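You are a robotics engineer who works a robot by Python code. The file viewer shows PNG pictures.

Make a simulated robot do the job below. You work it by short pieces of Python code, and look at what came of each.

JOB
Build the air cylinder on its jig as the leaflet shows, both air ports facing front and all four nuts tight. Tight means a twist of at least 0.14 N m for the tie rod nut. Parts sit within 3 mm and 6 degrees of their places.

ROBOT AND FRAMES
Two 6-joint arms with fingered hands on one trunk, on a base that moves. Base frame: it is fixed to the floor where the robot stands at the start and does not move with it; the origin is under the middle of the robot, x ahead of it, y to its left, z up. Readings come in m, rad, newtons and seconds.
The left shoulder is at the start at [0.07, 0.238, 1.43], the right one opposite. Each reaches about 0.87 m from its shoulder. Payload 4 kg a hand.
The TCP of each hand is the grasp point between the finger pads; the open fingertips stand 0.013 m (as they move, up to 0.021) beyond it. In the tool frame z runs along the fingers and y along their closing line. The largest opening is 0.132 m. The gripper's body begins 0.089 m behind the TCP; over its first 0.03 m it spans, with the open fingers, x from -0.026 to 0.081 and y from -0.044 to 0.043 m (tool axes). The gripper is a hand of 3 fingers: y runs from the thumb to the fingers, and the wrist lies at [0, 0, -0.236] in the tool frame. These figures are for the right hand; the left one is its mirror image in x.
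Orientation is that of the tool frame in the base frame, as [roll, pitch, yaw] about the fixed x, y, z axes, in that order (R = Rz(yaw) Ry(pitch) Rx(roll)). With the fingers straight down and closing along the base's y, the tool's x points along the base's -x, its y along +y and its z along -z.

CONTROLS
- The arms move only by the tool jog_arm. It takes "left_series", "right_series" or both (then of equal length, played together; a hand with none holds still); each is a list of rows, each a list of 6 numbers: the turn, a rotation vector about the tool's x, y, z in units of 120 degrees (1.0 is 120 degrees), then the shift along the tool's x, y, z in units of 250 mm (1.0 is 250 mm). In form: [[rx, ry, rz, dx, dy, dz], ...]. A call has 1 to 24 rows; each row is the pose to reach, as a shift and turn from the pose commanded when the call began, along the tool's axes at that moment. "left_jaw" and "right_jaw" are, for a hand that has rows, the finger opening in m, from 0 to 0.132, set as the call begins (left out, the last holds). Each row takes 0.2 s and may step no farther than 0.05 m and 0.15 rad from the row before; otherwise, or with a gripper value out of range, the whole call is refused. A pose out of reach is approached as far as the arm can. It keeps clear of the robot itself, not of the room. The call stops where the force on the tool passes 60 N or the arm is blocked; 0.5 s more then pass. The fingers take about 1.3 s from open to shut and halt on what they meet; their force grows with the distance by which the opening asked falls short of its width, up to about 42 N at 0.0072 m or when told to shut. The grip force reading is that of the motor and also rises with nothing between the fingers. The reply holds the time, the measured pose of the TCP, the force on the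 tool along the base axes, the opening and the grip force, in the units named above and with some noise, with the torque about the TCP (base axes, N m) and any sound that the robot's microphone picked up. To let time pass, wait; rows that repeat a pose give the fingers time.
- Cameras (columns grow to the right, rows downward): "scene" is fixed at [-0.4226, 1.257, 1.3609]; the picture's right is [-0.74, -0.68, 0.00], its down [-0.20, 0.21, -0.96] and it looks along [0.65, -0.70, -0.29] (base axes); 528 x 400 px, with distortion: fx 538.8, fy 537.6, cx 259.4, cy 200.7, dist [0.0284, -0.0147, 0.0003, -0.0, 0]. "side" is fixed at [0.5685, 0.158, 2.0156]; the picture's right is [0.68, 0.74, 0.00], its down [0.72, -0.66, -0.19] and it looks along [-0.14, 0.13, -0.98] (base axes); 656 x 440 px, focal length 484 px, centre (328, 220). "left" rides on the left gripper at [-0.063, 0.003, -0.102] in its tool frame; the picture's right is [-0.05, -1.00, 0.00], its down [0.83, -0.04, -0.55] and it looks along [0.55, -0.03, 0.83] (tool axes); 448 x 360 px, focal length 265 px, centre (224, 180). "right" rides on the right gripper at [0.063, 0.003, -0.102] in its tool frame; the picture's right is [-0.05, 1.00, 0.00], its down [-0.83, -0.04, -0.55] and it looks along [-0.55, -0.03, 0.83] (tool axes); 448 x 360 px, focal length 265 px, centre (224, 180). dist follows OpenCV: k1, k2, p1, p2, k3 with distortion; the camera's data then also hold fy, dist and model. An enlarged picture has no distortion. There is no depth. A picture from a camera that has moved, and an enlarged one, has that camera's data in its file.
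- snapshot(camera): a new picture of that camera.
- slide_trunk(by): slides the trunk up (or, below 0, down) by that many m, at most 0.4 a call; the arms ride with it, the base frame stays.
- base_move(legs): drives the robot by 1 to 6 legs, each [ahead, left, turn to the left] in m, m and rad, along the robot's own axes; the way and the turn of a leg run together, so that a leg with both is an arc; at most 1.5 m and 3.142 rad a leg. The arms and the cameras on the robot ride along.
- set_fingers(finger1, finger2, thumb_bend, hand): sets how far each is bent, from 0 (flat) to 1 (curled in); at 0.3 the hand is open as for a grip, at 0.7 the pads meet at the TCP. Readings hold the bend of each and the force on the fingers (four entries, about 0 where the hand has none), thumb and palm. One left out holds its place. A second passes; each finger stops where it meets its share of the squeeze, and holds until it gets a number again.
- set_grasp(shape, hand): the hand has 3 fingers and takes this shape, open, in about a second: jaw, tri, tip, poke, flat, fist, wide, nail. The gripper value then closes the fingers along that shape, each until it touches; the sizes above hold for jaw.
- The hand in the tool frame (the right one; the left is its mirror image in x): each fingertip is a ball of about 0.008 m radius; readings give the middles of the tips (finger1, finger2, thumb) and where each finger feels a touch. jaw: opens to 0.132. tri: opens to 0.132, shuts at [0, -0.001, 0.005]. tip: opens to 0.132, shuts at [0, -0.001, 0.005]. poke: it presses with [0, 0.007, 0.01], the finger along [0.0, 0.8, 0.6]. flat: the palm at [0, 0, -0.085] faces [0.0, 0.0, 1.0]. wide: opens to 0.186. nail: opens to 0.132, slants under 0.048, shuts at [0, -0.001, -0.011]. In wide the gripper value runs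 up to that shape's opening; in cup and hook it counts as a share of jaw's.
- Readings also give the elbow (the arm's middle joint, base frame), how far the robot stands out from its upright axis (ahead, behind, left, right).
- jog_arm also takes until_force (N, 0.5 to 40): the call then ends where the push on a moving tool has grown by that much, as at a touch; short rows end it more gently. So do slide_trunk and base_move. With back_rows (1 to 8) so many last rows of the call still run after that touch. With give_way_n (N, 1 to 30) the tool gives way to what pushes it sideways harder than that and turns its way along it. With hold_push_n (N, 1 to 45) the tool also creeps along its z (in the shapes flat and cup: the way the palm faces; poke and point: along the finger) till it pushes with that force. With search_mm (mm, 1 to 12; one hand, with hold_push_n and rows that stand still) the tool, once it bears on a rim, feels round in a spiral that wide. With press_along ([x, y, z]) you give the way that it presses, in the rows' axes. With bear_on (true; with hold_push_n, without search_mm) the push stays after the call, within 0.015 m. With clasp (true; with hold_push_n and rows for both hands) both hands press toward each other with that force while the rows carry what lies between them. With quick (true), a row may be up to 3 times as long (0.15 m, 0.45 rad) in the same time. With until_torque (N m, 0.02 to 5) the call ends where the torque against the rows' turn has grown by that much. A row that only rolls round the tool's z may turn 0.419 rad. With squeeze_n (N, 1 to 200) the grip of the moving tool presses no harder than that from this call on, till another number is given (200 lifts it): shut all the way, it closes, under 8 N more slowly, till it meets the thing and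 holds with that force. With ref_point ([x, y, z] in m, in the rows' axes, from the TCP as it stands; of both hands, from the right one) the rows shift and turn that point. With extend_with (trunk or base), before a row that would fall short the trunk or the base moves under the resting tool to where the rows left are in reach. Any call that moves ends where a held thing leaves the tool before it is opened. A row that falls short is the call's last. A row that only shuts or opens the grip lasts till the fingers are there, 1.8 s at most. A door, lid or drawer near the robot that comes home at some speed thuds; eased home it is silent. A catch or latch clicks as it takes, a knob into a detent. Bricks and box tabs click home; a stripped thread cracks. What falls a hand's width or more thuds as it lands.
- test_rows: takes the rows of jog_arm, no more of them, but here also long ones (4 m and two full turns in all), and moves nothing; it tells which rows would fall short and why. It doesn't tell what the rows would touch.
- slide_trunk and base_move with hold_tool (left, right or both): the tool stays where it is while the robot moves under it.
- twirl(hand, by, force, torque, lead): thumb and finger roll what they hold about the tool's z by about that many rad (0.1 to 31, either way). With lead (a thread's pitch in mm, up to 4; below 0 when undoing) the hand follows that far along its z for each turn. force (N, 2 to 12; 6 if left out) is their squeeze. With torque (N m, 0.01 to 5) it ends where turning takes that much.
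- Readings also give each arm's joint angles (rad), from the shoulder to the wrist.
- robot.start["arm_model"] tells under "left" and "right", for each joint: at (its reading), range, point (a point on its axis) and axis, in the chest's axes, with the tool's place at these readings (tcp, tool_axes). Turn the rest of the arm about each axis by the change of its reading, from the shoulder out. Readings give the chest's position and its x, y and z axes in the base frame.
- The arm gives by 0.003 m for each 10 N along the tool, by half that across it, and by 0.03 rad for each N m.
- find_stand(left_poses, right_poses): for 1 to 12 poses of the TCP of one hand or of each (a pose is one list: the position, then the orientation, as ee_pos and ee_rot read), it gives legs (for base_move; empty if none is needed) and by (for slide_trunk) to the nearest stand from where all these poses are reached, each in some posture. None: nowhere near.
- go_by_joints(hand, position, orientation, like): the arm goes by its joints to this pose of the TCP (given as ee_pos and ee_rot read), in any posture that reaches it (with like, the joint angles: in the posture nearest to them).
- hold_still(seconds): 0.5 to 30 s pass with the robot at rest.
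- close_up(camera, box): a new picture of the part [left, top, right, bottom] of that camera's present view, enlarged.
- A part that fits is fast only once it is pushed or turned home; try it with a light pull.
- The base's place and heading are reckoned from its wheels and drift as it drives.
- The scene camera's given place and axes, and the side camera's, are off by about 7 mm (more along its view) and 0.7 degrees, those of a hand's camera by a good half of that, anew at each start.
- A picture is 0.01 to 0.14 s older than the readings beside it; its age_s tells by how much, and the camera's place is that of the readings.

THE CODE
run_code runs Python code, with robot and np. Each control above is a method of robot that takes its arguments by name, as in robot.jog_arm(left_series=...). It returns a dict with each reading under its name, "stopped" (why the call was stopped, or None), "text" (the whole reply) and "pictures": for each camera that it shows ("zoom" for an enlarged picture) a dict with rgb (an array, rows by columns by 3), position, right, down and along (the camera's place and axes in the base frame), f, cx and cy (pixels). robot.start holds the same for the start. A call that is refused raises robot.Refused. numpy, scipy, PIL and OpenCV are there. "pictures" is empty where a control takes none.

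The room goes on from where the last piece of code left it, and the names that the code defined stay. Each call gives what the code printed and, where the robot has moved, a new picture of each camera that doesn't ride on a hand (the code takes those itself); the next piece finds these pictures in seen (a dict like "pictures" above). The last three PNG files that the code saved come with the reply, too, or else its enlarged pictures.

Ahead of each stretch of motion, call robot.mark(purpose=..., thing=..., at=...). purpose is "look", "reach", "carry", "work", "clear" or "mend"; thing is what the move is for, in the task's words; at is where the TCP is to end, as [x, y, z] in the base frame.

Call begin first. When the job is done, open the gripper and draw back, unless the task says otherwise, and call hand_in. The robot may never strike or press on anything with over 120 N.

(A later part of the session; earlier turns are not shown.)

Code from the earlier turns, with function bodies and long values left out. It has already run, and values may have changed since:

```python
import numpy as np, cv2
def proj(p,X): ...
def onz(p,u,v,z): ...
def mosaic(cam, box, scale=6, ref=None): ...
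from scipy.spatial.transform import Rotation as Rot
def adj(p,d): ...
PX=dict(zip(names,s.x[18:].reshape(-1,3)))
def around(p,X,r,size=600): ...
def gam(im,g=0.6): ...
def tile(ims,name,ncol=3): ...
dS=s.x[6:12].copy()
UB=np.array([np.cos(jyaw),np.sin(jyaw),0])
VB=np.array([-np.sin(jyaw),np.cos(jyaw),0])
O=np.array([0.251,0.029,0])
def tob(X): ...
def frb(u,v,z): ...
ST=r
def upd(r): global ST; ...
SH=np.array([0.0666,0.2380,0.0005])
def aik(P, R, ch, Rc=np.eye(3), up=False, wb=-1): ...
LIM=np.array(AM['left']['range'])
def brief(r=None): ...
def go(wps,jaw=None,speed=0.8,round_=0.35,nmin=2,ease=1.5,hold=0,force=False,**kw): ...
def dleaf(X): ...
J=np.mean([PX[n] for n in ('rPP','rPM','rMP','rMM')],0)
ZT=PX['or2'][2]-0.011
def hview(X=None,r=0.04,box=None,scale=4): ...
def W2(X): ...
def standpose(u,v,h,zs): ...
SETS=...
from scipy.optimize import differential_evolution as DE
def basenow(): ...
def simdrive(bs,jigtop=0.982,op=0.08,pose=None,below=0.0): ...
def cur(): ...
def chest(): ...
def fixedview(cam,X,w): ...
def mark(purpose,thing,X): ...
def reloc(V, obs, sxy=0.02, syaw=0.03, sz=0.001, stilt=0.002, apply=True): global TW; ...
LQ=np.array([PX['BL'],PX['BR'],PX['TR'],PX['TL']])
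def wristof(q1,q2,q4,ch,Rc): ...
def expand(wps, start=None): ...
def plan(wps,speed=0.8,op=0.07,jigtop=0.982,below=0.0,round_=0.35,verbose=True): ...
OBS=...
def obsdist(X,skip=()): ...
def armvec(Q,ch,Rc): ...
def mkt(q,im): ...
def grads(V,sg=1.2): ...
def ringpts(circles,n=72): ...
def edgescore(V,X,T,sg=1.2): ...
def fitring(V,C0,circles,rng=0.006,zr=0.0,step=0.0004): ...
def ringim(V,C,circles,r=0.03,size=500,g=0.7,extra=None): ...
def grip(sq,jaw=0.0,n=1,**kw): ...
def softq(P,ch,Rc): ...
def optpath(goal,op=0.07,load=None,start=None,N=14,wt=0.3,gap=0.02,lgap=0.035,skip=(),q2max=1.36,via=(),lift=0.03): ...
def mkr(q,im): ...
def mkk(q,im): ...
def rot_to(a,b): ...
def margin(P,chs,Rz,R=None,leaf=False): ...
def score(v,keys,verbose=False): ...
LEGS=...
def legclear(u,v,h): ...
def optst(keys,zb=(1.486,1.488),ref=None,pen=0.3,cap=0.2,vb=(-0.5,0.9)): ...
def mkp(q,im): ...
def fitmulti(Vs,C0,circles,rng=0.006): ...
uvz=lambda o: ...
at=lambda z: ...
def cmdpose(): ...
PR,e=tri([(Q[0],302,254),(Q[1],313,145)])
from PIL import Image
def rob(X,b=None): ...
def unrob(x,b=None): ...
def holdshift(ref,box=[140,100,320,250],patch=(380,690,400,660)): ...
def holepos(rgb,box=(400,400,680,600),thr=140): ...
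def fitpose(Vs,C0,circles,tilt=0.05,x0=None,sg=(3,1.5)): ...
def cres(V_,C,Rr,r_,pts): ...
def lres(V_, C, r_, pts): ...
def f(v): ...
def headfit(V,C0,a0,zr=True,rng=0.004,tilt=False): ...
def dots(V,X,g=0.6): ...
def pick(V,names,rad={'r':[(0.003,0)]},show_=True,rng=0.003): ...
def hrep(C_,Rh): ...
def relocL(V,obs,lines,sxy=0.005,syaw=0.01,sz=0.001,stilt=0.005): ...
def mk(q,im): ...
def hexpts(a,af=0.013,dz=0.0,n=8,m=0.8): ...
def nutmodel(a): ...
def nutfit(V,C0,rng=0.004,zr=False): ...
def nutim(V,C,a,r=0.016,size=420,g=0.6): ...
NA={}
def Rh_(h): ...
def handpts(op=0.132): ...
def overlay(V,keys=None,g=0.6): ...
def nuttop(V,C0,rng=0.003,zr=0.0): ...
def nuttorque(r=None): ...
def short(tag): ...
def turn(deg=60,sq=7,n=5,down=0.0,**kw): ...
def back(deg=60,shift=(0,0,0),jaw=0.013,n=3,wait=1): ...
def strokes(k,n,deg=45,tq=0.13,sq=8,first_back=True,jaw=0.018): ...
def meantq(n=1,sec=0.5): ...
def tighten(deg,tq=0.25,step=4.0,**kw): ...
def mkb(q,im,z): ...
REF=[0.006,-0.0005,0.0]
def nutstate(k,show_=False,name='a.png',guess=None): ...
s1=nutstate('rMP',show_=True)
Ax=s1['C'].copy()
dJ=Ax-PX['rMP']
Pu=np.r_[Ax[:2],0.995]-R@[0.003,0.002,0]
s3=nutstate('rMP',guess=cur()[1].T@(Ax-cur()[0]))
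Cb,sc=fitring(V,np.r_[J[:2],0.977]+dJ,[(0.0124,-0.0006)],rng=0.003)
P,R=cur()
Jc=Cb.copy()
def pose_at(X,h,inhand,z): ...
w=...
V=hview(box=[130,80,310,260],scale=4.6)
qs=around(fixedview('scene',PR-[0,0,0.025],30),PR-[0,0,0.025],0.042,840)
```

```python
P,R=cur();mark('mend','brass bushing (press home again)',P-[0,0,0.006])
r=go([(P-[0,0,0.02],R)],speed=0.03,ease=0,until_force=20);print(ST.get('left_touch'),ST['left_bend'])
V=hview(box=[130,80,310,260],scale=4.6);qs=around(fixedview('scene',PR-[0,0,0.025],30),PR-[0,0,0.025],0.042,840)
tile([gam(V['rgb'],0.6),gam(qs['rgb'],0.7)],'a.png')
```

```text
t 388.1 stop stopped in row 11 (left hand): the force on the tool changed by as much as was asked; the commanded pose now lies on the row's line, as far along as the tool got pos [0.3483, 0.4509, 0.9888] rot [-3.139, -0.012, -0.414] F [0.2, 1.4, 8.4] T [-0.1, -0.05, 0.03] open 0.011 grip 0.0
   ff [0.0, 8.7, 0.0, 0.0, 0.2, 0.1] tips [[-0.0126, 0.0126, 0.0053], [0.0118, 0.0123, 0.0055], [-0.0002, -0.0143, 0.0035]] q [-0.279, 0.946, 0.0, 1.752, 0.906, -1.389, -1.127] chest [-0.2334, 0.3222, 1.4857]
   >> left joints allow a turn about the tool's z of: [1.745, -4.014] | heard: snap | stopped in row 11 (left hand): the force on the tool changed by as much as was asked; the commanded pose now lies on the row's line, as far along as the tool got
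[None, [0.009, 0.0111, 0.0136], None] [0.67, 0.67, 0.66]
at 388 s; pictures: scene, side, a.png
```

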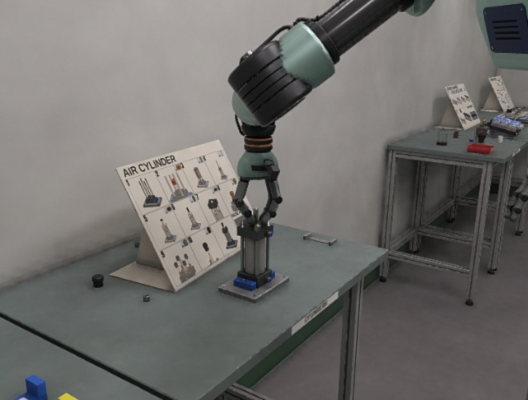

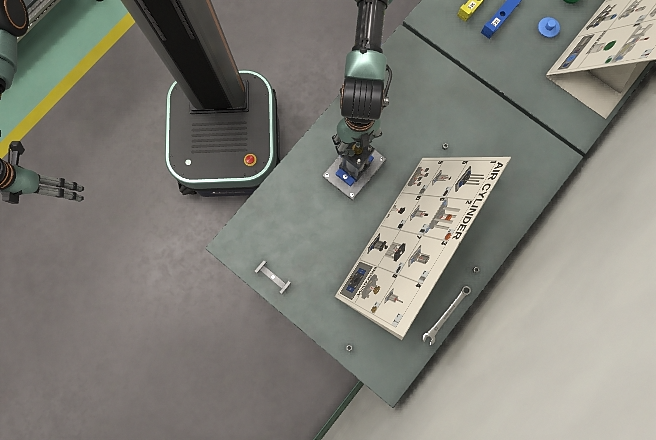

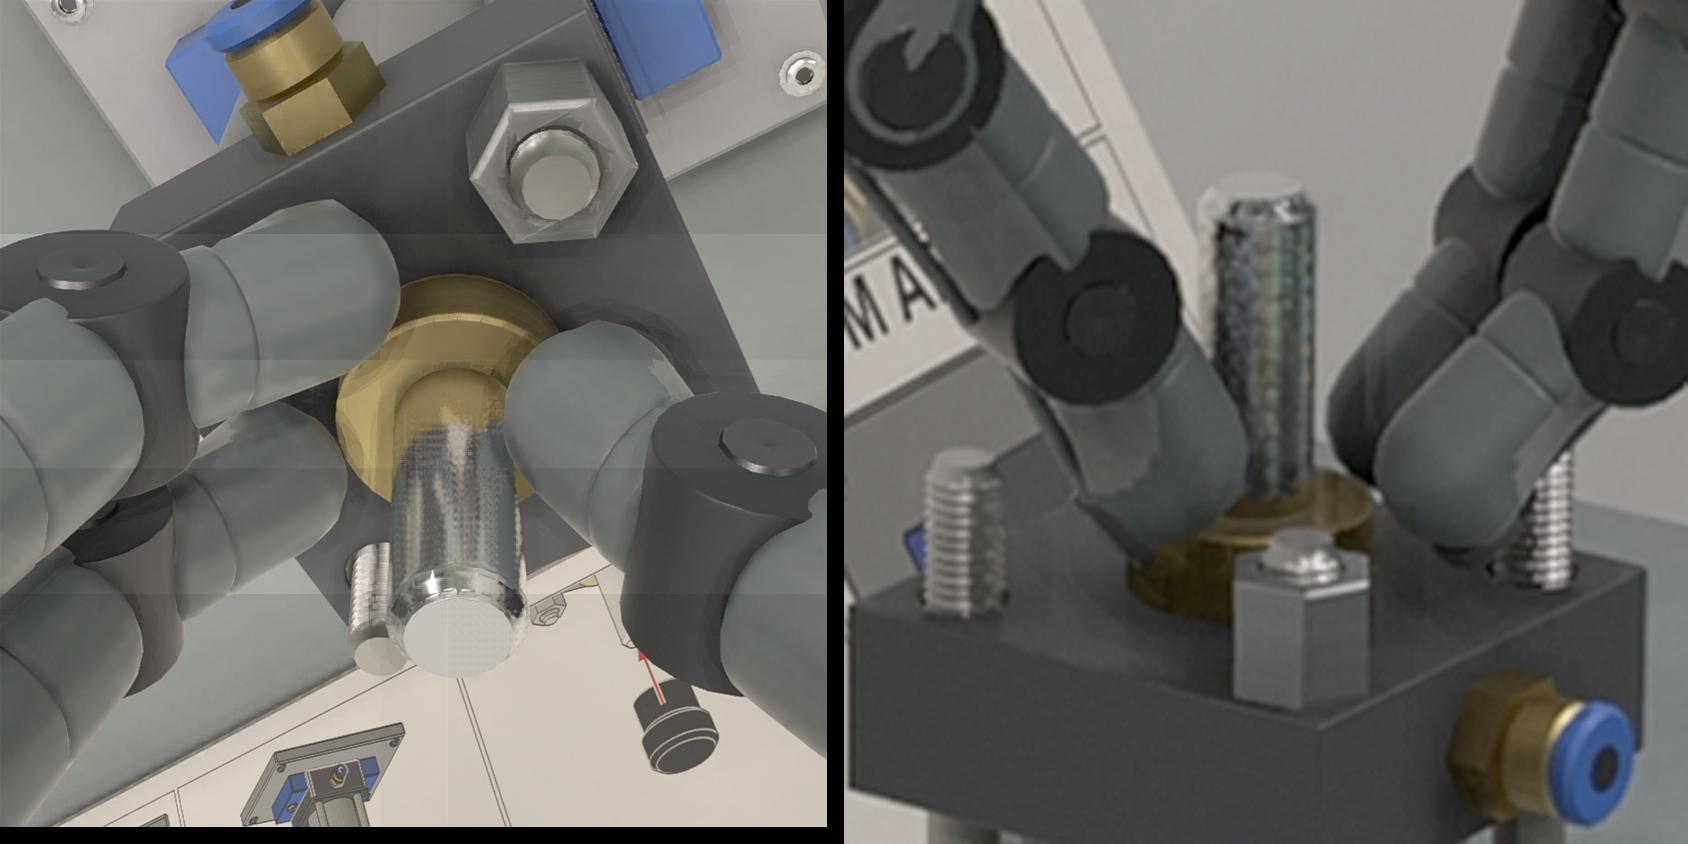

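```python
SETS['jigN']=[np.r_[PX[k][:2]+(PX[k][:2]-J[:2])*0.25,z] for k in ('rMM','rMP','rPP','rPM') for z in (0.978,1.005)]
SETS['jigC']=[np.r_[J[:2],1.0],np.r_[J[:2],1.045]]
b0=np.r_[basenow(),1.486];print(b0)
for z in (1.486,1.42,1.36,1.30): score(np.r_[b0[:3],z],['nut2','jigN','cap'],True)
print('nut2');SN2=optst(['nut2','jigN'],zb=(1.25,1.488),ref=b0,cap=0.22)
print('nut2+cap');_=optst(['nut2','jigN','cap','jigC'],zb=(1.25,1.488))
print('nut2+nut4');_=optst(['nut2','jigN','nut4'],zb=(1.25,1.488))
print('nut4');SN4=optst(['nut4','jigN'],zb=(1.2,1.488))
print('nut4 only');SN4o=optst(['nut4'],zb=(1.2,1.488))
print('nut3 front');SN3f=optst(['nut3','jigN'],zb=(1.2,1.488),vb=(-0.15,0.9))
print('nut3');SN3=optst(['nut3','jigN'],zb=(1.2,1.488))
print('nut3+4');_=optst(['nut3','nut4','jigN'],zb=(1.2,1.488))
```

```text
[-0.44549513  0.34573308 -0.839212    1.486     ]
[-0.445  0.346 -0.839  1.486] deg -48.1 S [-0.22   0.454] {'nut2': -0.51, 'jigN': 0.31, 'cap': -1.83, 'legs': 0.7}
[-0.445  0.346 -0.839  1.42 ] deg -48.1 S [-0.22   0.454] {'nut2': -0.05, 'jigN': -0.42, 'cap': -1.44, 'legs': 0.7}
[-0.445  0.346 -0.839  1.36 ] deg -48.1 S [-0.22   0.454] {'nut2': 0.32, 'jigN': -1.05, 'cap': -1.13, 'legs': 0.7}
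[-0.445  0.346 -0.839  1.3  ] deg -48.1 S [-0.22   0.454] {'nut2': 0.05, 'jigN': -1.52, 'cap': -0.88, 'legs': 0.7}
nut2
[-0.369  0.364 -0.84   1.485] deg -48.1 S [-0.144  0.472] {'nut2': 0.22, 'jigN': 0.39, 'legs': 0.59}
     right hand u -0.183
nut2+cap
[-0.267  0.756 -1.569  1.454] deg -89.9 S [-0.027  0.687] {'nut2': 0.15, 'jigN': 0.25, 'cap': 0.15, 'jigC': 0.41, 'legs': 0.17}
     right hand u -0.503
nut2+nut4
[-0.16   0.602 -1.305  1.454] deg -74.8 S [0.09  0.598] {'nut2': 0.1, 'jigN': 0.02, 'nut4': 0.0, 'legs': 0.0}
     right hand u -0.246
nut4
[-0.17   0.51  -1.171  1.467] deg -67.1 S [0.078 0.539] {'nut4': 0.01, 'jigN': 0.01, 'legs': 0.01}
     right hand u -0.177
nut4 only
[ 0.057  0.831 -1.483  1.476] deg -85.0 S [0.302 0.783] {'nut4': 0.03, 'legs': 0.0}
     right hand u -0.131
nut3 front
[-0.206 -0.15   0.14   1.293] deg 8.0 S [-0.17   0.097] {'nut3': -0.03, 'jigN': -0.03, 'legs': 0.03}
     right hand u 0.366
nut3
[-0.116 -0.361  0.246  1.343] deg 14.1 S [-0.107 -0.111] {'nut3': 0.23, 'jigN': 0.23, 'legs': 0.41}
     right hand u 0.469
nut3+4
[-0.1    0.2   -0.461  1.477] deg -26.4 S [0.069 0.384] {'nut3': -0.06, 'nut4': -0.06, 'jigN': -0.06, 'legs': 0.0}
     right hand u 0.282
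at 388 s; pictures: none, as the robot has not moved
```

```python
print(np.round([tob(x) for x in LQ],3)); print(LEGS)
p=adj(mosaic('side',[120,0,320,220],4),dS)
im=gam(p['rgb'],0.55).copy()
for z in (0.28,0.5,0.82):
    for x_,y_ in ((-0.04,0.125),(-0.04,-0.125),(-0.19,0.125),(-0.19,-0.125)):
        c=proj(p,unrob([x_,y_,z]));cv2.circle(im,(int(c[0]),int(c[1])),3,(255,0,0) if z>0.8 else (0,255,0),1)
Image.fromarray(im).save('a.png')
p2=adj(mosaic('side',[330,130,520,370],4),dS);Image.fromarray(gam(p2['rgb'],0.8)).save('b.png')
```

```text
[[0.272 0.527 0.827]
 [0.322 0.111 0.827]
 [0.467 0.133 1.087]
 [0.421 0.545 1.086]]
[[0.015 0.05 ]
 [0.015 0.13 ]
 [0.015 0.66 ]
 [0.015 0.74 ]
 [0.015 0.83 ]
 [0.015 0.92 ]
 [0.065 0.05 ]
 [0.065 0.13 ]
 [0.065 0.66 ]
 [0.065 0.74 ]
 [0.065 0.83 ]
 [0.065 0.92 ]
 [0.1   0.05 ]
 [0.15  0.05 ]
 [0.2   0.05 ]
 [0.25  0.05 ]
 [0.3   0.05 ]
 [0.35  0.05 ]
 [0.4   0.05 ]
 [0.45  0.05 ]
 [0.5   0.05 ]
 [0.55  0.05 ]]
at 388 s; pictures: a.png, b.png
```

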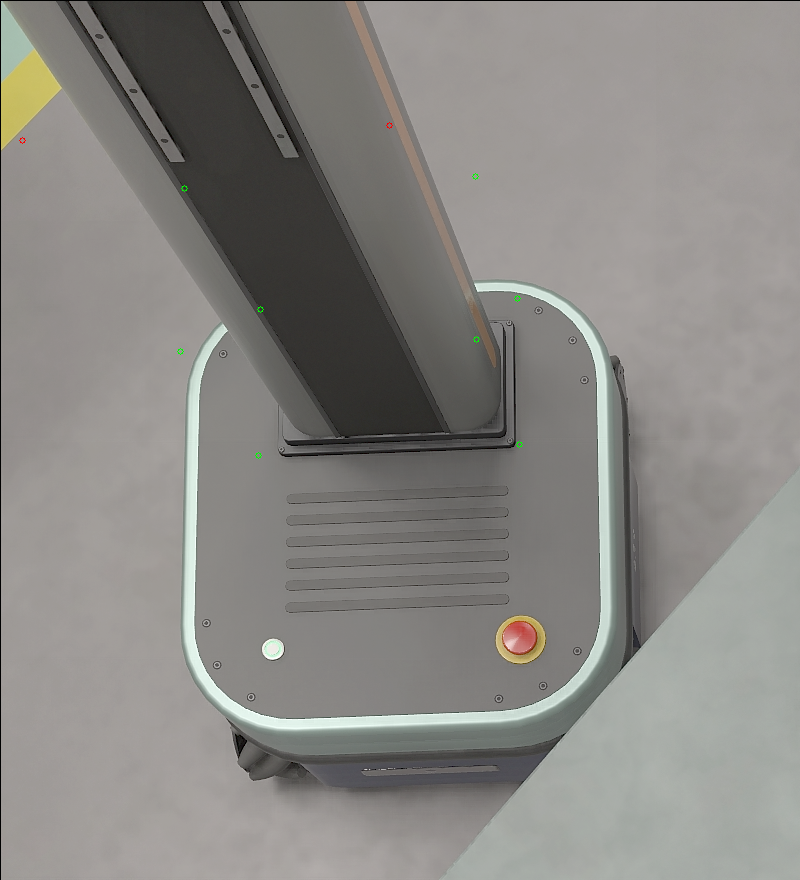

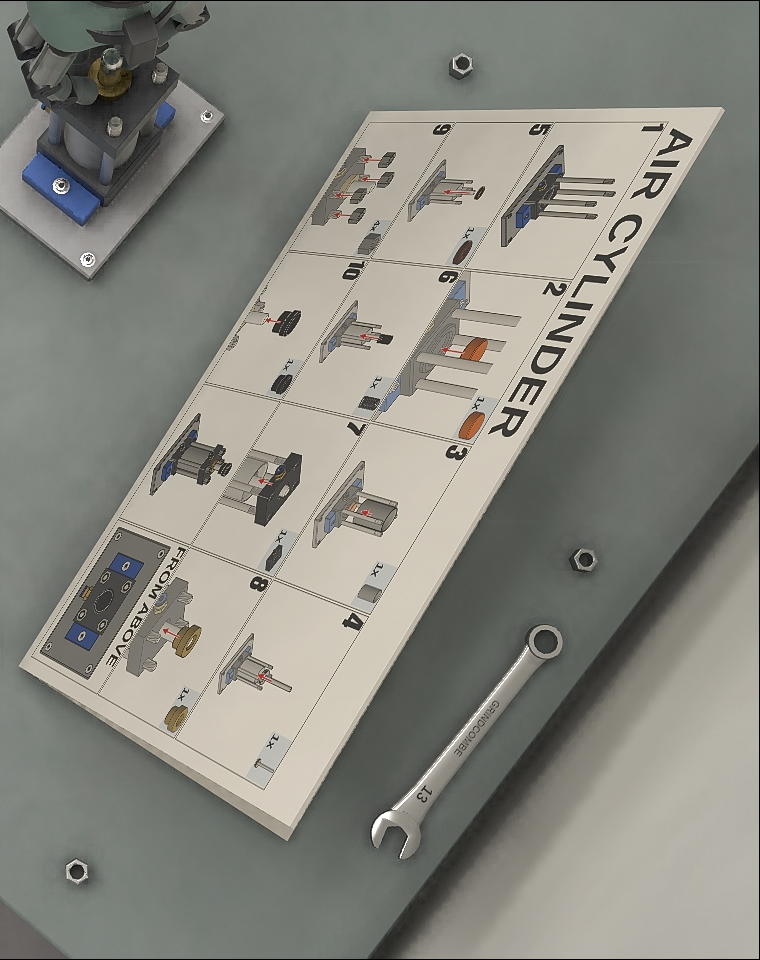

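```python
def legclear(u,v,h):
    c,s_=np.cos(h),np.sin(h);d=LEGS-[u,v];x_=d@[c,s_];y_=d@[-s_,c]
    dl=np.hypot(np.maximum(abs(x_)-0.235,0),np.maximum(abs(y_)-0.225,0)).min()
    col=min(np.hypot(max(-(u+cx*c-cy*s_),0),max(-(v+cx*s_+cy*c),0)) for cx in (-0.165,-0.05) for cy in (-0.102,0.102))
    return min(dl,col)
FR=np.interp(np.linspace(0,1,14),[0,0.15,0.55,0.7,1],[0.042,0.036,0.036,0.044,0.055])
def margin(P,chs,Rz,R=None,leaf=False):
    W=P+[0,0,0.236];w=Rz.T@(W-chs)-SH;r=np.linalg.norm(w)
    c=(r*r-0.3218**2-0.3169**2)/(2*0.3218*0.3169)
    if abs(c)>=1: return (0.636-r)*12 if c>0 else -2
    q4=np.arccos(c)+0.188;a=0.0307+0.3169*np.sin(q4-0.092);L=0.3204+0.3169*np.cos(q4-0.092)
    s2=w[1]/L;m=min((0.636-r)*12,2.5-q4,s2+0.2,(0.995-s2)*4)
    if abs(s2)>=1: return m
    c2=np.sqrt(1-s2*s2);q1=np.arctan2(w[0],-w[2])-np.arctan2(a,L*c2);c1,s1=np.cos(q1),np.sin(q1)
    rot=lambda x,l:np.array([x*c1+l*c2*s1,l*s2,x*s1-l*c2*c1])
    fa=rot(np.sin(q4),np.cos(q4));m=min(m,2.0-np.arccos(-fa[2]),q1+1.15)
    if leaf:
        E=chs+Rz@(SH+rot(0.0307,0.3204));ts=np.linspace(0,1,14)[:,None];m=min(m,8*((dleaf(W+(E-W)*ts)-FR).min()))
    return m
N4=PX['nut4'];SETS['nut4']=[np.r_[N4[:2],0.835],np.r_[N4[:2],0.87]]
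SETS['nut4h']=[np.r_[N4[:2],0.835],np.r_[N4[:2],0.95],np.r_[N4[:2],1.12]]
def score(v,keys,verbose=False):
    chs,Rz=standpose(*v);ms={k:min(margin(P,chs,Rz,leaf=k in('nut4','nut4h','cap','nut3')) for P in SETS[k]) for k in keys}
    ms['legs']=legclear(*v[:3])*5
    if verbose: print(np.round(v,3),'deg',np.degrees(v[2]).round(1),'S',tob(chs+Rz@SH)[:2].round(3),{k:round(float(m),2) for k,m in ms.items()})
    return min(ms.values())
for keys in (['nut4'],['nut4h'],['nut4h','jigN'],['nut4','jigN'],['nut4','nut3'],['nut4h','nut3'],['nut4h','nut2','jigN'],['nut3','jigN'],['nut3'],['nut4h','nut3','jigN']):
    print(keys);_=optst(keys,zb=(1.3,1.488),vb=(0.2,0.55))
```

```text
['nut4']
[-0.164  0.363 -1.225  1.421] deg -70.2 S [0.085 0.378] {'nut4': 0.22, 'legs': 0.22}
     right hand u -0.203
['nut4h']
[-0.142  0.434 -1.025  1.488] deg -58.7 S [0.099 0.499] {'nut4h': 0.13, 'legs': 0.13}
     right hand u -0.062
['nut4h', 'jigN']
[-0.161  0.432 -1.057  1.488] deg -60.6 S [0.082 0.489] {'nut4h': 0.01, 'jigN': 0.01, 'legs': 0.2}
     right hand u -0.1
['nut4', 'jigN']
[-0.159  0.479 -1.172  1.488] deg -67.1 S [0.089 0.508] {'nut4': 0.03, 'jigN': 0.03, 'legs': 0.03}
     right hand u -0.166
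['nut4', 'nut3']
[ 0.057  0.535 -1.634  1.478] deg -93.6 S [0.293 0.45 ] {'nut4': 0.12, 'nut3': 0.18, 'legs': 0.0}
     right hand u -0.213
['nut4h', 'nut3']
[-0.195  0.269 -0.851  1.435] deg -48.8 S [0.031 0.374] {'nut4h': 0.04, 'nut3': 0.04, 'legs': 0.04}
     right hand u -0.015
['nut4h', 'nut2', 'jigN']
[-0.17   0.512 -1.176  1.466] deg -67.4 S [0.078 0.541] {'nut4h': 0.01, 'nut2': 0.05, 'jigN': 0.01, 'legs': 0.01}
     right hand u -0.179
['nut3', 'jigN']
[-0.093  0.22  -0.509  1.478] deg -29.2 S [0.084 0.396] {'nut3': -0.05, 'jigN': -0.05, 'legs': 0.0}
     right hand u 0.266
['nut3']
[-0.344  0.202 -1.307  1.331] deg -74.9 S [-0.094  0.197] {'nut3': 0.41, 'legs': 0.41}
     right hand u -0.431
['nut4h', 'nut3', 'jigN']
[-0.095  0.217 -0.502  1.478] deg -28.8 S [0.081 0.394] {'nut4h': 0.03, 'nut3': -0.05, 'jigN': -0.05, 'legs': 0.0}
     right hand u 0.268
at 388 s; pictures: none, as the robot has not moved
```

```python
def armclear(P,R,chs=None,op=0.028):
    ch,Rc=chs or chest();o=aik(P,R,ch,Rc)
    if o is None: return None
    q,E,W=o;h=handpts(op)[:-1];X=h[:,:3]@R.T+P;ts=np.linspace(0,1,14)[:,None];A_=W+(E-W)*ts
    return dict(q=q.round(2),ok=bool(((q>=LIM[:,0])&(q<=LIM[:,1])).all()),leafH=round((dleaf(X)-h[:,3]).min(),3),leafA=round((dleaf(A_)-FR).min(),3),wall=round(min((0.61-(X-O)@UB-h[:,3]).min(),0.61-tob(W)[0]-0.042),3))
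def Rt(h,tu=0,tv=0):
    # camera heading h (deg, from u); fingers swing toward +u by tu and toward +v by tv (deg)
    return Rot.from_rotvec(-np.radians(tu)*VB+np.radians(tv)*UB).as_matrix()@Rh_(h)
X2=np.array([-0.145,0.434,-1.025,1.486]);score(X2,['nut4h','nut4'],True)
cs=standpose(*X2)
for uvz_,tu in (((0.49,0.40,1.14),12),((0.53,0.39,1.13),8),((0.549,0.381,1.08),3),((0.549,0.381,1.0),2.5),((0.549,0.381,0.93),2.5),((0.549,0.381,0.865),2.5),((0.549,0.381,0.835),2.5)):
    print(uvz_,armclear(frb(*uvz_),Rt(-211,tu),cs))
for d in ([0.01,0,0],[-0.012,0,0],[0,0.015,0],[0,-0.015,0],[0,0,0.03],[0,0,-0.03]):
    cs_=standpose(*(X2+np.r_[d,0]));print(d,armclear(frb(0.549,0.381,0.835),Rt(-211,2.5),cs_),round(legclear(*(X2[:3]+d)),3))
# the pose before the drive
b0=basenow();Pa=unrob(rob(frb(0.49,0.40,1.14),X2[:3]));Ra=Rot.from_euler('z',b0[2]-X2[2]).as_matrix()@Rt(-211,12)
print(tob(Pa),armclear(Pa,Ra))
legs=simdrive([X2[:3]],jigtop=1.009,op=0.028,pose=(Pa,Ra))
```

```text
[-0.145  0.434 -1.025  1.486] deg -58.7 S [0.096 0.499] {'nut4h': 0.13, 'nut4': 0.13, 'legs': 0.15}
(0.49, 0.4, 1.14) None
(0.53, 0.39, 1.13) None
(0.549, 0.381, 1.08) {'q': array([-0.11,  1.17,  0.  ,  1.6 ,  1.13, -1.44, -1.06]), 'ok': True, 'leafH': np.float64(0.061), 'leafA': np.float64(0.207), 'wall': np.float64(0.022)}
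(0.549, 0.381, 1.0) {'q': array([-0.03,  0.92,  0.  ,  1.42,  0.9 , -1.42, -1.21]), 'ok': True, 'leafH': np.float64(0.034), 'leafA': np.float64(0.136), 'wall': np.float64(0.021)}
(0.549, 0.381, 0.93) {'q': array([ 0.05,  0.75,  0.  ,  1.2 ,  0.75, -1.32, -1.34]), 'ok': True, 'leafH': np.float64(0.049), 'leafA': np.float64(0.076), 'wall': np.float64(0.021)}
(0.549, 0.381, 0.865) {'q': array([ 0.17,  0.63,  0.  ,  0.9 ,  0.64, -1.17, -1.48]), 'ok': True, 'leafH': np.float64(0.066), 'leafA': np.float64(0.027), 'wall': np.float64(0.021)}
(0.549, 0.381, 0.835) {'q': array([ 0.27,  0.58,  0.  ,  0.69,  0.61, -1.06, -1.56]), 'ok': True, 'leafH': np.float64(0.078), 'leafA': np.float64(0.009), 'wall': np.float64(0.021)}
[0.01, 0, 0] {'q': array([ 0.21,  0.58,  0.  ,  0.78,  0.61, -1.08, -1.52]), 'ok': True, 'leafH': np.float64(0.078), 'leafA': np.float64(0.009), 'wall': np.float64(0.021)} 0.021
[-0.012, 0, 0] {'q': array([ 0.35,  0.57,  0.  ,  0.57,  0.6 , -1.03, -1.63]), 'ok': True, 'leafH': np.float64(0.078), 'leafA': np.float64(0.01), 'wall': np.float64(0.021)} 0.039
[0, 0.015, 0] {'q': array([ 0.31,  0.55,  0.  ,  0.65,  0.57, -1.06, -1.56]), 'ok': True, 'leafH': np.float64(0.078), 'leafA': np.float64(0.01), 'wall': np.float64(0.021)} 0.021
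[0, -0.015, 0] {'q': array([ 0.22,  0.6 ,  0.  ,  0.73,  0.64, -1.06, -1.57]), 'ok': True, 'leafH': np.float64(0.078), 'leafA': np.float64(0.009), 'wall': np.float64(0.021)} 0.037
[0, 0, 0.03] {'q': array([ 0.32,  0.54,  0.  ,  0.65,  0.56, -1.06, -1.58]), 'ok': True, 'leafH': np.float64(0.078), 'leafA': np.float64(0.009), 'wall': np.float64(0.021)} 0.032
[0, 0, -0.03] {'q': array([ 0.21,  0.61,  0.  ,  0.72,  0.65, -1.06, -1.55]), 'ok': True, 'leafH': np.float64(0.078), 'leafA': np.float64(0.01), 'wall': np.float64(0.021)} 0.026
[0.18485766 0.42961604 1.14      ] None
Traceback (most recent call last):
  File "code184", line 18, in <module>
    legs=simdrive([X2[:3]],jigtop=1.009,op=0.028,pose=(Pa,Ra))
  File "code53", line 15, in simdrive
    R0,t0_=T(b0);Pl,Rl,El=R0.T@(W2(P)-t0_),R0.T@TW[0]@R,R0.T@(W2(o[1])-t0_)
                                                                 ~^^^
TypeError: 'NoneType' object is not subscriptable
at 388 s; pictures: none, as the robot has not moved
```

```python
def forearm(P,R,chs=None):
    ch,Rc=chs or chest();o=aik(P,R,ch,Rc)
    if o is None: return None
    q,E,W=o;Rf=Rc@Rot.from_rotvec([0,-q[0],0]).as_matrix()@Rot.from_rotvec([q[1],0,0]).as_matrix()@Rot.from_rotvec([0,-q[3],0]).as_matrix()
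    return q,E,W,Rf[:,2],Rf
q,E,W,ax_,Rf=forearm(*cur());print(q,E,W,ax_,(E-W)/np.linalg.norm(E-W))
ims=[]
for cam,w_ in (('scene',90),('side',90)):
    p=fixedview(cam,W+ax_*0.08,w_);qq=around(p,W+ax_*0.08,0.16,800);im=gam(qq['rgb'],0.7).copy()
    for s in np.arange(0,0.3,0.03):
        c=proj(qq,W+ax_*s);dd=(W+ax_*s-qq['position'])@qq['along'];cv2.circle(im,(int(c[0]),int(c[1])),2,(255,0,0),-1);cv2.circle(im,(int(c[0]),int(c[1])),int(0.033*qq['f']/dd),(255,255,0),1)
    ims.append(cv2.resize(im,(800,800)))
tile(ims,'a.png')
```

```text
[-0.26030272  0.92658048  0.          1.73979549  0.89029747 -1.40382112 -1.13910222] [0.11452906 0.65779947 1.2921403 ] [0.33826177 0.44362871 1.22478222] [-0.66132582  0.73358892  0.15651024] [-0.70587432  0.67570647  0.21251403]
at 388 s; pictures: a.png
```

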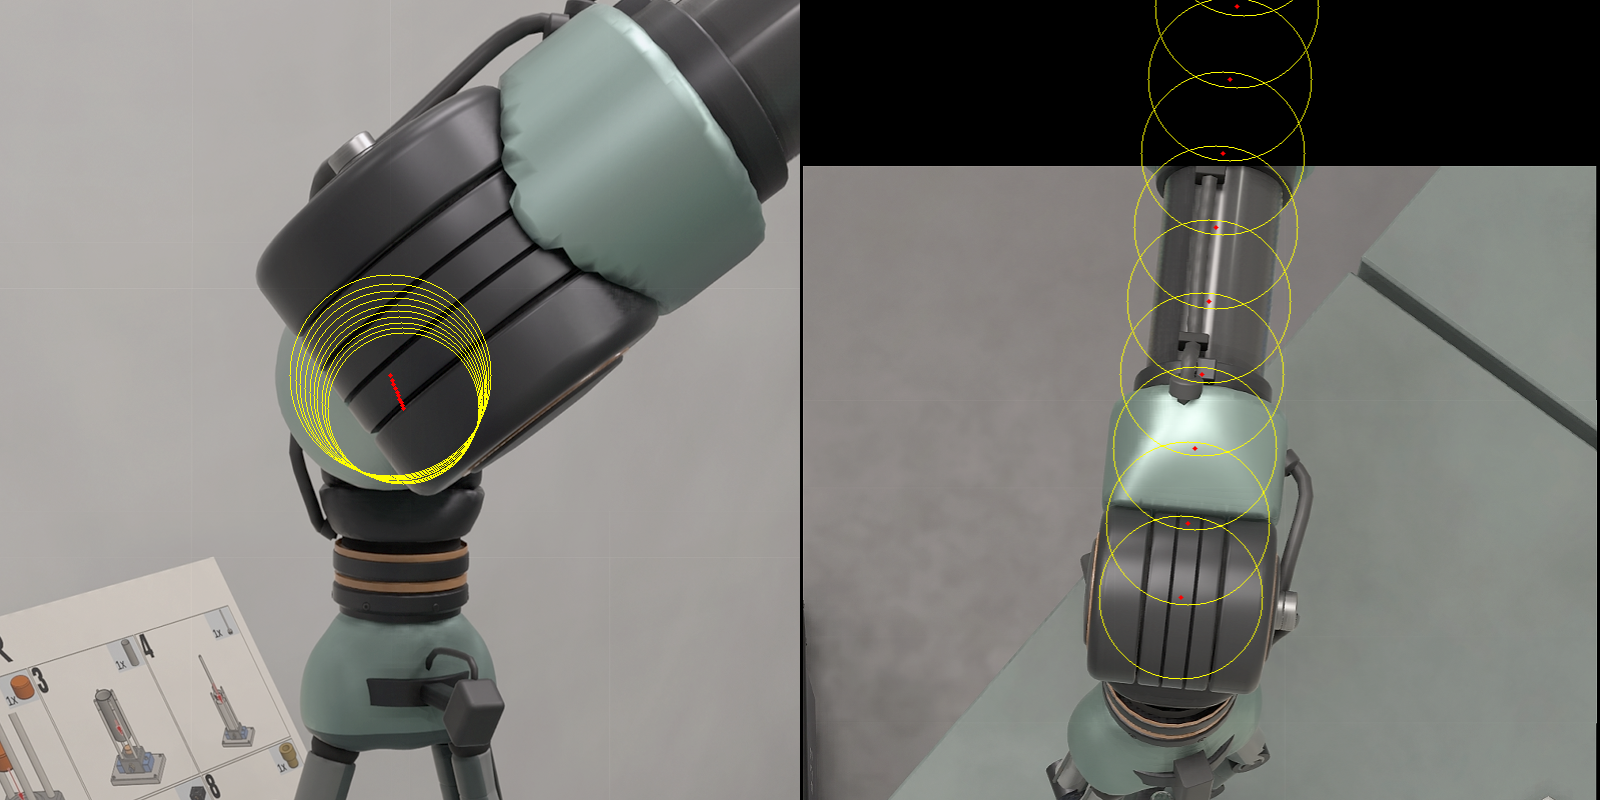

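```python
SS=np.linspace(0,0.3,31);RR=np.interp(SS,[0,0.03,0.085,0.095,0.165,0.18,0.3],[0.042,0.036,0.036,0.03,0.03,0.04,0.05])
def armclear(P,R,chs=None,op=0.028):
    o=forearm(P,R,chs)
    if o is None: return None
    q,E,W,ax_,Rf=o;h=handpts(op)[:-1];X=h[:,:3]@R.T+P;A_=W+SS[:,None]*ax_
    return dict(q=q.round(2).tolist(),ok=bool(((q>=LIM[:,0])&(q<=LIM[:,1])).all()),leafH=round(float((dleaf(X)-h[:,3]).min()),4),leafA=round(float((dleaf(A_)-RR).min()),4),wall=round(float(min((0.61-(X-O)@UB-h[:,3]).min(),0.61-tob(W)[0]-0.042)),4))
def f(v,top=True):
    cs=standpose(*v[:4]);R=Rt(-211,v[4],v[5]);a=armclear(np.r_[N4[:2],0.835],R,cs)
    if a is None or not a['ok']: return 1+margin(np.r_[N4[:2],0.835],*cs)*-0.1
    m=min(a['leafA'],a['wall']+0.003,legclear(*v[:3])-0.004,(a['q'][3]-0.45)*0.15)
    if top: m=min(m,0.15*margin(np.r_[N4[:2],1.115],*cs)+0.01)
    return -m+0.0004*np.hypot(v[4],v[5])
for top in (True,False):
    o=DE(f,[(-0.3,-0.1),(0.3,0.55),(-1.7,-0.7),(1.4,1.492),(-3,5),(-8,8)],args=(top,),popsize=12,maxiter=60,seed=1,polish=False)
    print(o.x.round(3),o.fun,armclear(np.r_[N4[:2],0.835],Rt(-211,*o.x[4:]),standpose(*o.x[:4])),legclear(*o.x[:3]))
print(armclear(np.r_[N4[:2],0.835],Rt(-211,0),standpose(*X2)))
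```

```text
[-0.14   0.435 -1.027  1.492 -0.251  0.013] -0.018599320841875225 {'q': [0.33, 0.57, 0.0, 0.58, 0.63, -1.06, -1.63], 'ok': True, 'leafH': 0.0859, 'leafA': 0.0187, 'wall': 0.0159} 0.024554153206580026
[-0.16   0.369 -1.24   1.4    4.919  0.057] -0.02743230922049377 {'q': [-0.7, 1.2, 0.0, 1.26, 1.39, -0.74, -1.22], 'ok': True, 'leafH': 0.0715, 'leafA': 0.0305, 'wall': 0.0264} 0.03513119998580036
{'q': [0.33, 0.58, 0.0, 0.6, 0.63, -1.07, -1.62], 'ok': True, 'leafH': 0.0852, 'leafA': 0.0164, 'wall': 0.0165}
at 388 s; pictures: none, as the robot has not moved
```

```python
X2=np.array([-0.143,0.434,-1.025,1.486]);cs=standpose(*X2)
for u_ in (0.48,0.5,0.52,0.549):
    for v_ in (0.26,0.30,0.34,0.381):
        a=armclear(frb(u_,v_,1.125),Rt(-211,0),cs);print(u_,v_,a and (a['q'],a['ok']))
```

```text
0.48 0.26 ([0.3, 0.7, 0.0, 1.69, 0.73, -1.96, -1.01], True)
0.48 0.3 ([0.15, 0.9, 0.0, 1.77, 0.93, -1.84, -0.92], True)
0.48 0.34 ([-0.07, 1.18, 0.0, 1.84, 1.17, -1.6, -0.84], True)
0.48 0.381 None
0.5 0.26 ([0.34, 0.71, 0.0, 1.61, 0.72, -1.94, -1.06], True)
0.5 0.3 ([0.19, 0.89, 0.0, 1.7, 0.91, -1.84, -0.99], True)
0.5 0.34 ([-0.01, 1.14, 0.0, 1.77, 1.14, -1.64, -0.91], True)
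0.5 0.381 None
0.52 0.26 ([0.39, 0.71, 0.0, 1.53, 0.7, -1.92, -1.12], True)
0.52 0.3 ([0.24, 0.87, 0.0, 1.61, 0.88, -1.84, -1.05], True)
0.52 0.34 ([0.05, 1.09, 0.0, 1.69, 1.1, -1.68, -0.98], True)
0.52 0.381 None
0.549 0.26 ([0.46, 0.7, 0.0, 1.4, 0.66, -1.9, -1.2], True)
0.549 0.3 ([0.33, 0.85, 0.0, 1.49, 0.83, -1.84, -1.15], True)
0.549 0.34 ([0.16, 1.03, 0.0, 1.56, 1.03, -1.72, -1.1], True)
0.549 0.381 ([-0.12, 1.31, 0.0, 1.62, 1.31, -1.47, -1.04], True)
at 388 s; pictures: none, as the robot has not moved
```

```python
OBS['nutMP']=(PX['rMP'][:2].copy(),0.0075,0.978)
b0=basenow();Pa=unrob(rob(frb(0.49,0.32,1.128),X2[:3]));Ra=Rot.from_euler('z',b0[2]-X2[2]).as_matrix()@Rt(-211,0)
print(tob(Pa),armclear(Pa,Ra))
legs=simdrive([X2[:3]],jigtop=1.009,op=0.028,pose=(Pa,Ra))
P,R=cur()
mark('clear','brass bushing',Pa)
r=go([(P+[0,0,0.04],R),(Pa,Ra)],jaw=0.028,speed=0.8,round_=0.3)
print(tob(cur()[0]))
mark('reach','second nut (behind the leaflet)',frb(0.49,0.32,1.128))
r=upd(robot.base_move(legs=legs));brief();print(basenow(),tob(cur()[0]))
V=hview(box=[0,0,448,360],scale=3);Image.fromarray(overlay(V,list(PX),g=0.8)).save('a.png')
```

```text
[0.19766976 0.35062332 1.128     ] {'q': [0.1, 1.0, 0.0, 1.76, 1.02, -1.77, -0.93], 'ok': True, 'leafH': 0.2132, 'leafA': 0.3286, 'wall': 0.3645}
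legs [[0.11, 0.296, -0.186]] min: benchleg,leaflet,jig,wall,load-leaflet [0.027 0.029 0.107 0.074 0.042]
 hand uv [[0.19, 0.34], [0.29, 0.34], [0.38, 0.33], [0.48, 0.32]] right hand [[-0.26, -0.22], [-0.19, -0.19], [-0.13, -0.17], [-0.06, -0.15]]
t 390.2 stop None pos [0.4051, 0.4113, 1.1245] rot [-3.141, 0.016, -0.22] F [1.0, -0.2, -0.4] T [0.02, 0.06, 0.0] open 0.0276 grip 0.0
   ff [0.0, 0.0, 0.0, 0.0, 0.0, 0.1] tips [[-0.012, 0.0213, 0.0061], [0.0127, 0.0219, 0.0059], [-0.0003, -0.0225, 0.0029]] q [0.093, 1.007, 0.0, 1.756, 1.038, -1.772, -0.922] chest [-0.2312, 0.3193, 1.4848]
   >> left joints allow a turn about the tool's z of: [2.094, -3.84]
[0.19825125 0.35057463 1.1245    ]
t 392.9 stop None pos [0.7082, 0.4251, 1.1232] rot [-3.141, 0.016, -0.404] F [0.8, 0.0, 0.0] T [-0.03, 0.0, 0.01] open 0.0276 grip 0.1
   ff [0.0, 0.1, 0.1, 0.1, 0.0, 0.1] tips [[-0.012, 0.0213, 0.0061], [0.0127, 0.0219, 0.0059], [-0.0003, -0.0225, 0.0029]] q [0.093, 1.007, 0.0, 1.752, 1.037, -1.77, -0.925] chest [0.0664, 0.4511, 1.4866]
[-0.13873706  0.43487978 -1.023212  ] [0.5004988  0.32399512 1.1232    ]
at 393 s; pictures: scene, side, a.png
```

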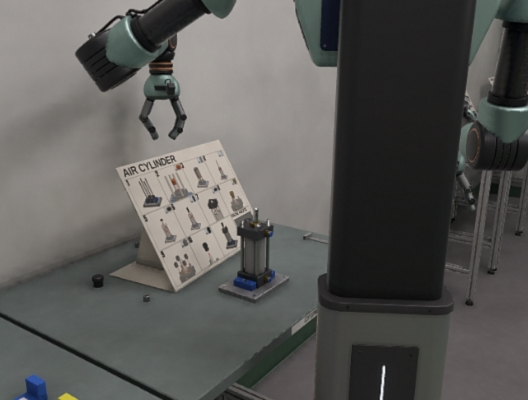

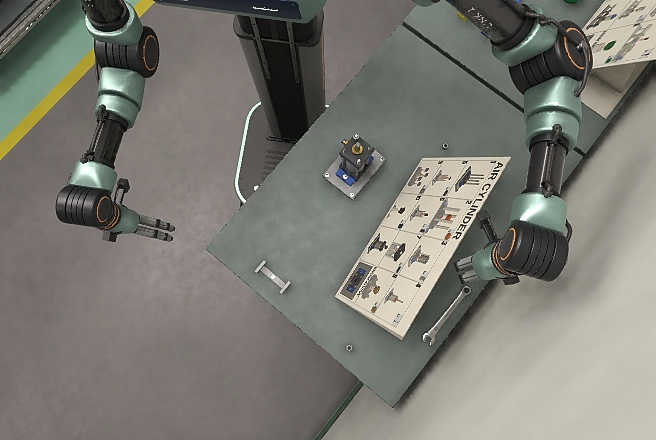

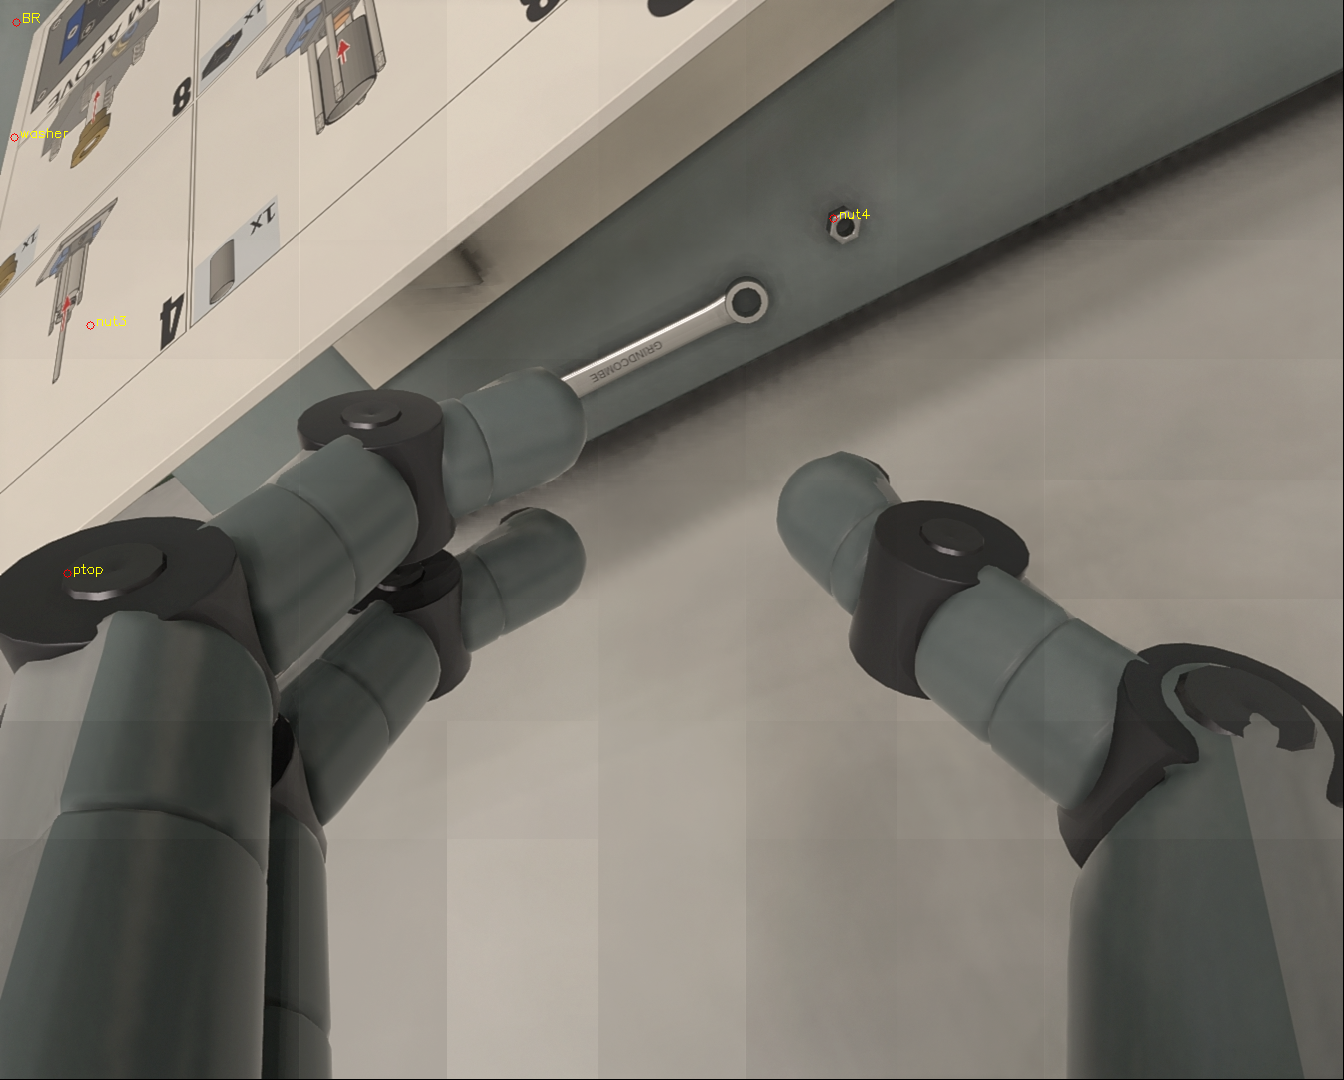

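```python
print('elbow',tob(W2(np.array(ST['left_elbow']))))
_=reloc(V,[('nut4',845,226)],sxy=0.01,syaw=0.004,sz=0.001,stilt=0.002,apply=True)
V=hview(box=[0,0,448,200],scale=3)
# leaflet top edge and bench back edge as seen
for px in ((880,4),(500,200),(120,472)):
    print('leaflet top back edge',tob(onz(V,*px,1.085)).round(3))
for px in ((1340,76),(1000,232),(600,437)):
    print('bench back edge',tob(onz(V,*px,ZT)).round(3))
print(basenow(),tob(cur()[0]))
wp=[(0.535,0.35,1.10),(0.545,0.37,1.03),(0.548,0.379,0.95),(0.549,0.381,0.865),(0.549,0.381,0.835)]
for u_ in wp:
    a=armclear(frb(*u_),Rt(-211,0));print(u_,a,'elbow',tob(forearm(frb(*u_),Rt(-211,0))[1]).round(3))
```

```text
elbow [0.355719  0.6025928 1.3186   ]
reloc [-0.0051, -0.0044, -0.0, -0.0001, 0.0001, 0.0] sd [0.001, 0.0009, 0.001, 0.002, 0.002, 0.004] res [[-0.1, -0.0]]
leaflet top back edge [0.453 0.373 1.085]
leaflet top back edge [0.45  0.311 1.085]
leaflet top back edge [0.456 0.219 1.085]
bench back edge [0.594 0.595 0.822]
bench back edge [0.589 0.447 0.822]
bench back edge [0.593 0.223 0.822]
[-0.14441198  0.43125661 -1.0231876 ] [0.49482658 0.32038755 1.1232    ]
(0.535, 0.35, 1.1) {'q': [0.04, 1.07, 0.0, 1.61, 1.07, -1.63, -1.05], 'ok': True, 'leafH': 0.0542, 'leafA': 0.1918, 'wall': 0.03} elbow [0.359 0.613 1.333]
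(0.545, 0.37, 1.03) {'q': [-0.0, 0.96, 0.0, 1.47, 0.96, -1.51, -1.17], 'ok': True, 'leafH': 0.0493, 'leafA': 0.1509, 'wall': 0.02} elbow [0.34  0.609 1.303]
(0.548, 0.379, 0.95) {'q': [0.05, 0.79, 0.0, 1.24, 0.81, -1.39, -1.32], 'ok': True, 'leafH': 0.0409, 'leafA': 0.0922, 'wall': 0.017} elbow [0.317 0.581 1.263]
(0.549, 0.381, 0.865) {'q': [0.2, 0.63, 0.0, 0.86, 0.67, -1.19, -1.51], 'ok': True, 'leafH': 0.0738, 'leafA': 0.0319, 'wall': 0.016} elbow [0.303 0.526 1.238]
(0.549, 0.381, 0.835) {'q': [0.3, 0.58, 0.0, 0.64, 0.63, -1.08, -1.61], 'ok': True, 'leafH': 0.0855, 'leafA': 0.0161, 'wall': 0.016} elbow [0.306 0.496 1.239]
at 393 s; pictures: 2329_zoom.png, 2330_zoom.png, 2331_zoom.png
```

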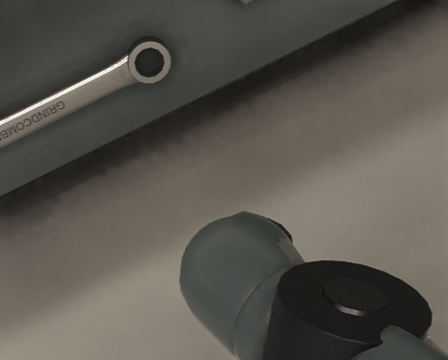

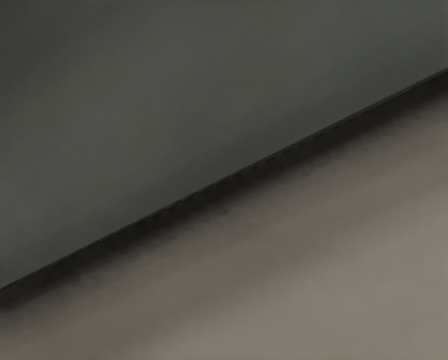

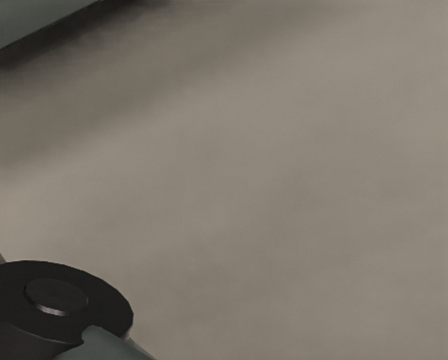

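```python
print(brief(ST) if False else '')
```

```text
at 393 s; pictures: none, as the robot has not moved
```

```python
print({k:np.round(v,4).tolist() for k,v in PX.items()})
print(OBS.keys()); print(NA); print(SETS.keys())
brief()
```

```text
{'A': [0.3795, 0.5071, 0.8351], 'B': [0.3969, 0.3867, 0.8351], 'BL': [0.4469, 0.5887, 0.8268], 'BR': [0.5539, 0.1837, 0.8271], 'C': [0.3161, 0.375, 0.8352], 'D': [0.2981, 0.4957, 0.835], 'E': [0.3427, 0.4785, 0.8513], 'F': [0.3532, 0.4037, 0.8513], 'H': [0.4164, 0.1037, 0.8265], 'bush': [0.3198, 0.1331, 0.8419], 'h1': [0.3274, 0.2427, 0.8467], 'h2': [0.2978, 0.2145, 0.8467], 'h3': [0.3555, 0.2131, 0.8467], 'h4': [0.3259, 0.1848, 0.8467], 'hc': [0.3268, 0.2138, 0.8466], 'nut1': [0.3915, 0.6404, 0.8335], 'nut2': [0.4646, 0.6525, 0.8334], 'nut3': [0.6667, 0.1275, 0.8334], 'nut4': [0.7407, 0.4835, 0.8335], 'or2': [0.454, 0.1959, 0.833], 'orange': [0.4124, 0.2458, 0.8328], 'ptop': [0.7392, 0.1441, 0.9557], 'rMM': [0.3304, 0.4177, 0.9809], 'rMP': [0.3244, 0.4581, 0.9811], 'rPM': [0.3709, 0.4236, 0.9811], 'rPP': [0.365, 0.4642, 0.981], 'spring': [0.3994, 0.5909, 0.8644], 'tube': [0.5515, 0.7598, 0.9059], 'washer': [0.5877, 0.1524, 0.8295], 'TL': [0.592, 0.6278, 1.0859], 'TR': [0.6944, 0.2264, 1.0872], 'tubetop': [0.3471, 0.4404, 0.948], 'rodtop': [0.3477, 0.4409, 1.0082], 'cMM': [0.3237, 0.4085, 0.9665], 'bMM': [0.3237, 0.4085, 0.9475], 'cMP': [0.3153, 0.4649, 0.9665], 'bMP': [0.3153, 0.4649, 0.9475], 'cPP': [0.3717, 0.4733, 0.9665], 'bPP': [0.3717, 0.4733, 0.9475], 'cPM': [0.38, 0.4169, 0.9665], 'bPM': [0.38, 0.4169, 0.9475]}
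dict_keys(['base', 'nut2', 'nut3', 'nut4', 'cap', 'piston', 'headon', 'bushon', 'rMM', 'rMP', 'rPP', 'rPM', 'nutMP'])
{'nut1': np.float64(0.6490101596288481), 'nut2': np.float64(0.8246304668356469), 'nut3': np.float64(0.8603831113107088), 'nut4': np.float64(0.12479021480160032)}
dict_keys(['jig', 'tube', 'spring', 'head', 'bush', 'nut1', 'nut2', 'cap', 'piston', 'washer', 'nut3', 'nut4', 'jigT', 'jigP', 'jigS', 'jigN', 'jigC', 'jigW', 'nut4h'])
t 392.9 stop None pos [0.7082, 0.4251, 1.1232] rot [-3.141, 0.016, -0.404] F [0.8, 0.0, 0.0] T [-0.03, 0.0, 0.01] open 0.0276 grip 0.1
   ff [0.0, 0.1, 0.1, 0.1, 0.0, 0.1] tips [[-0.012, 0.0213, 0.0061], [0.0127, 0.0219, 0.0059], [-0.0003, -0.0225, 0.0029]] q [0.093, 1.007, 0.0, 1.752, 1.037, -1.77, -0.925] chest [0.0664, 0.4511, 1.4866]
at 393 s; pictures: none, as the robot has not moved
```

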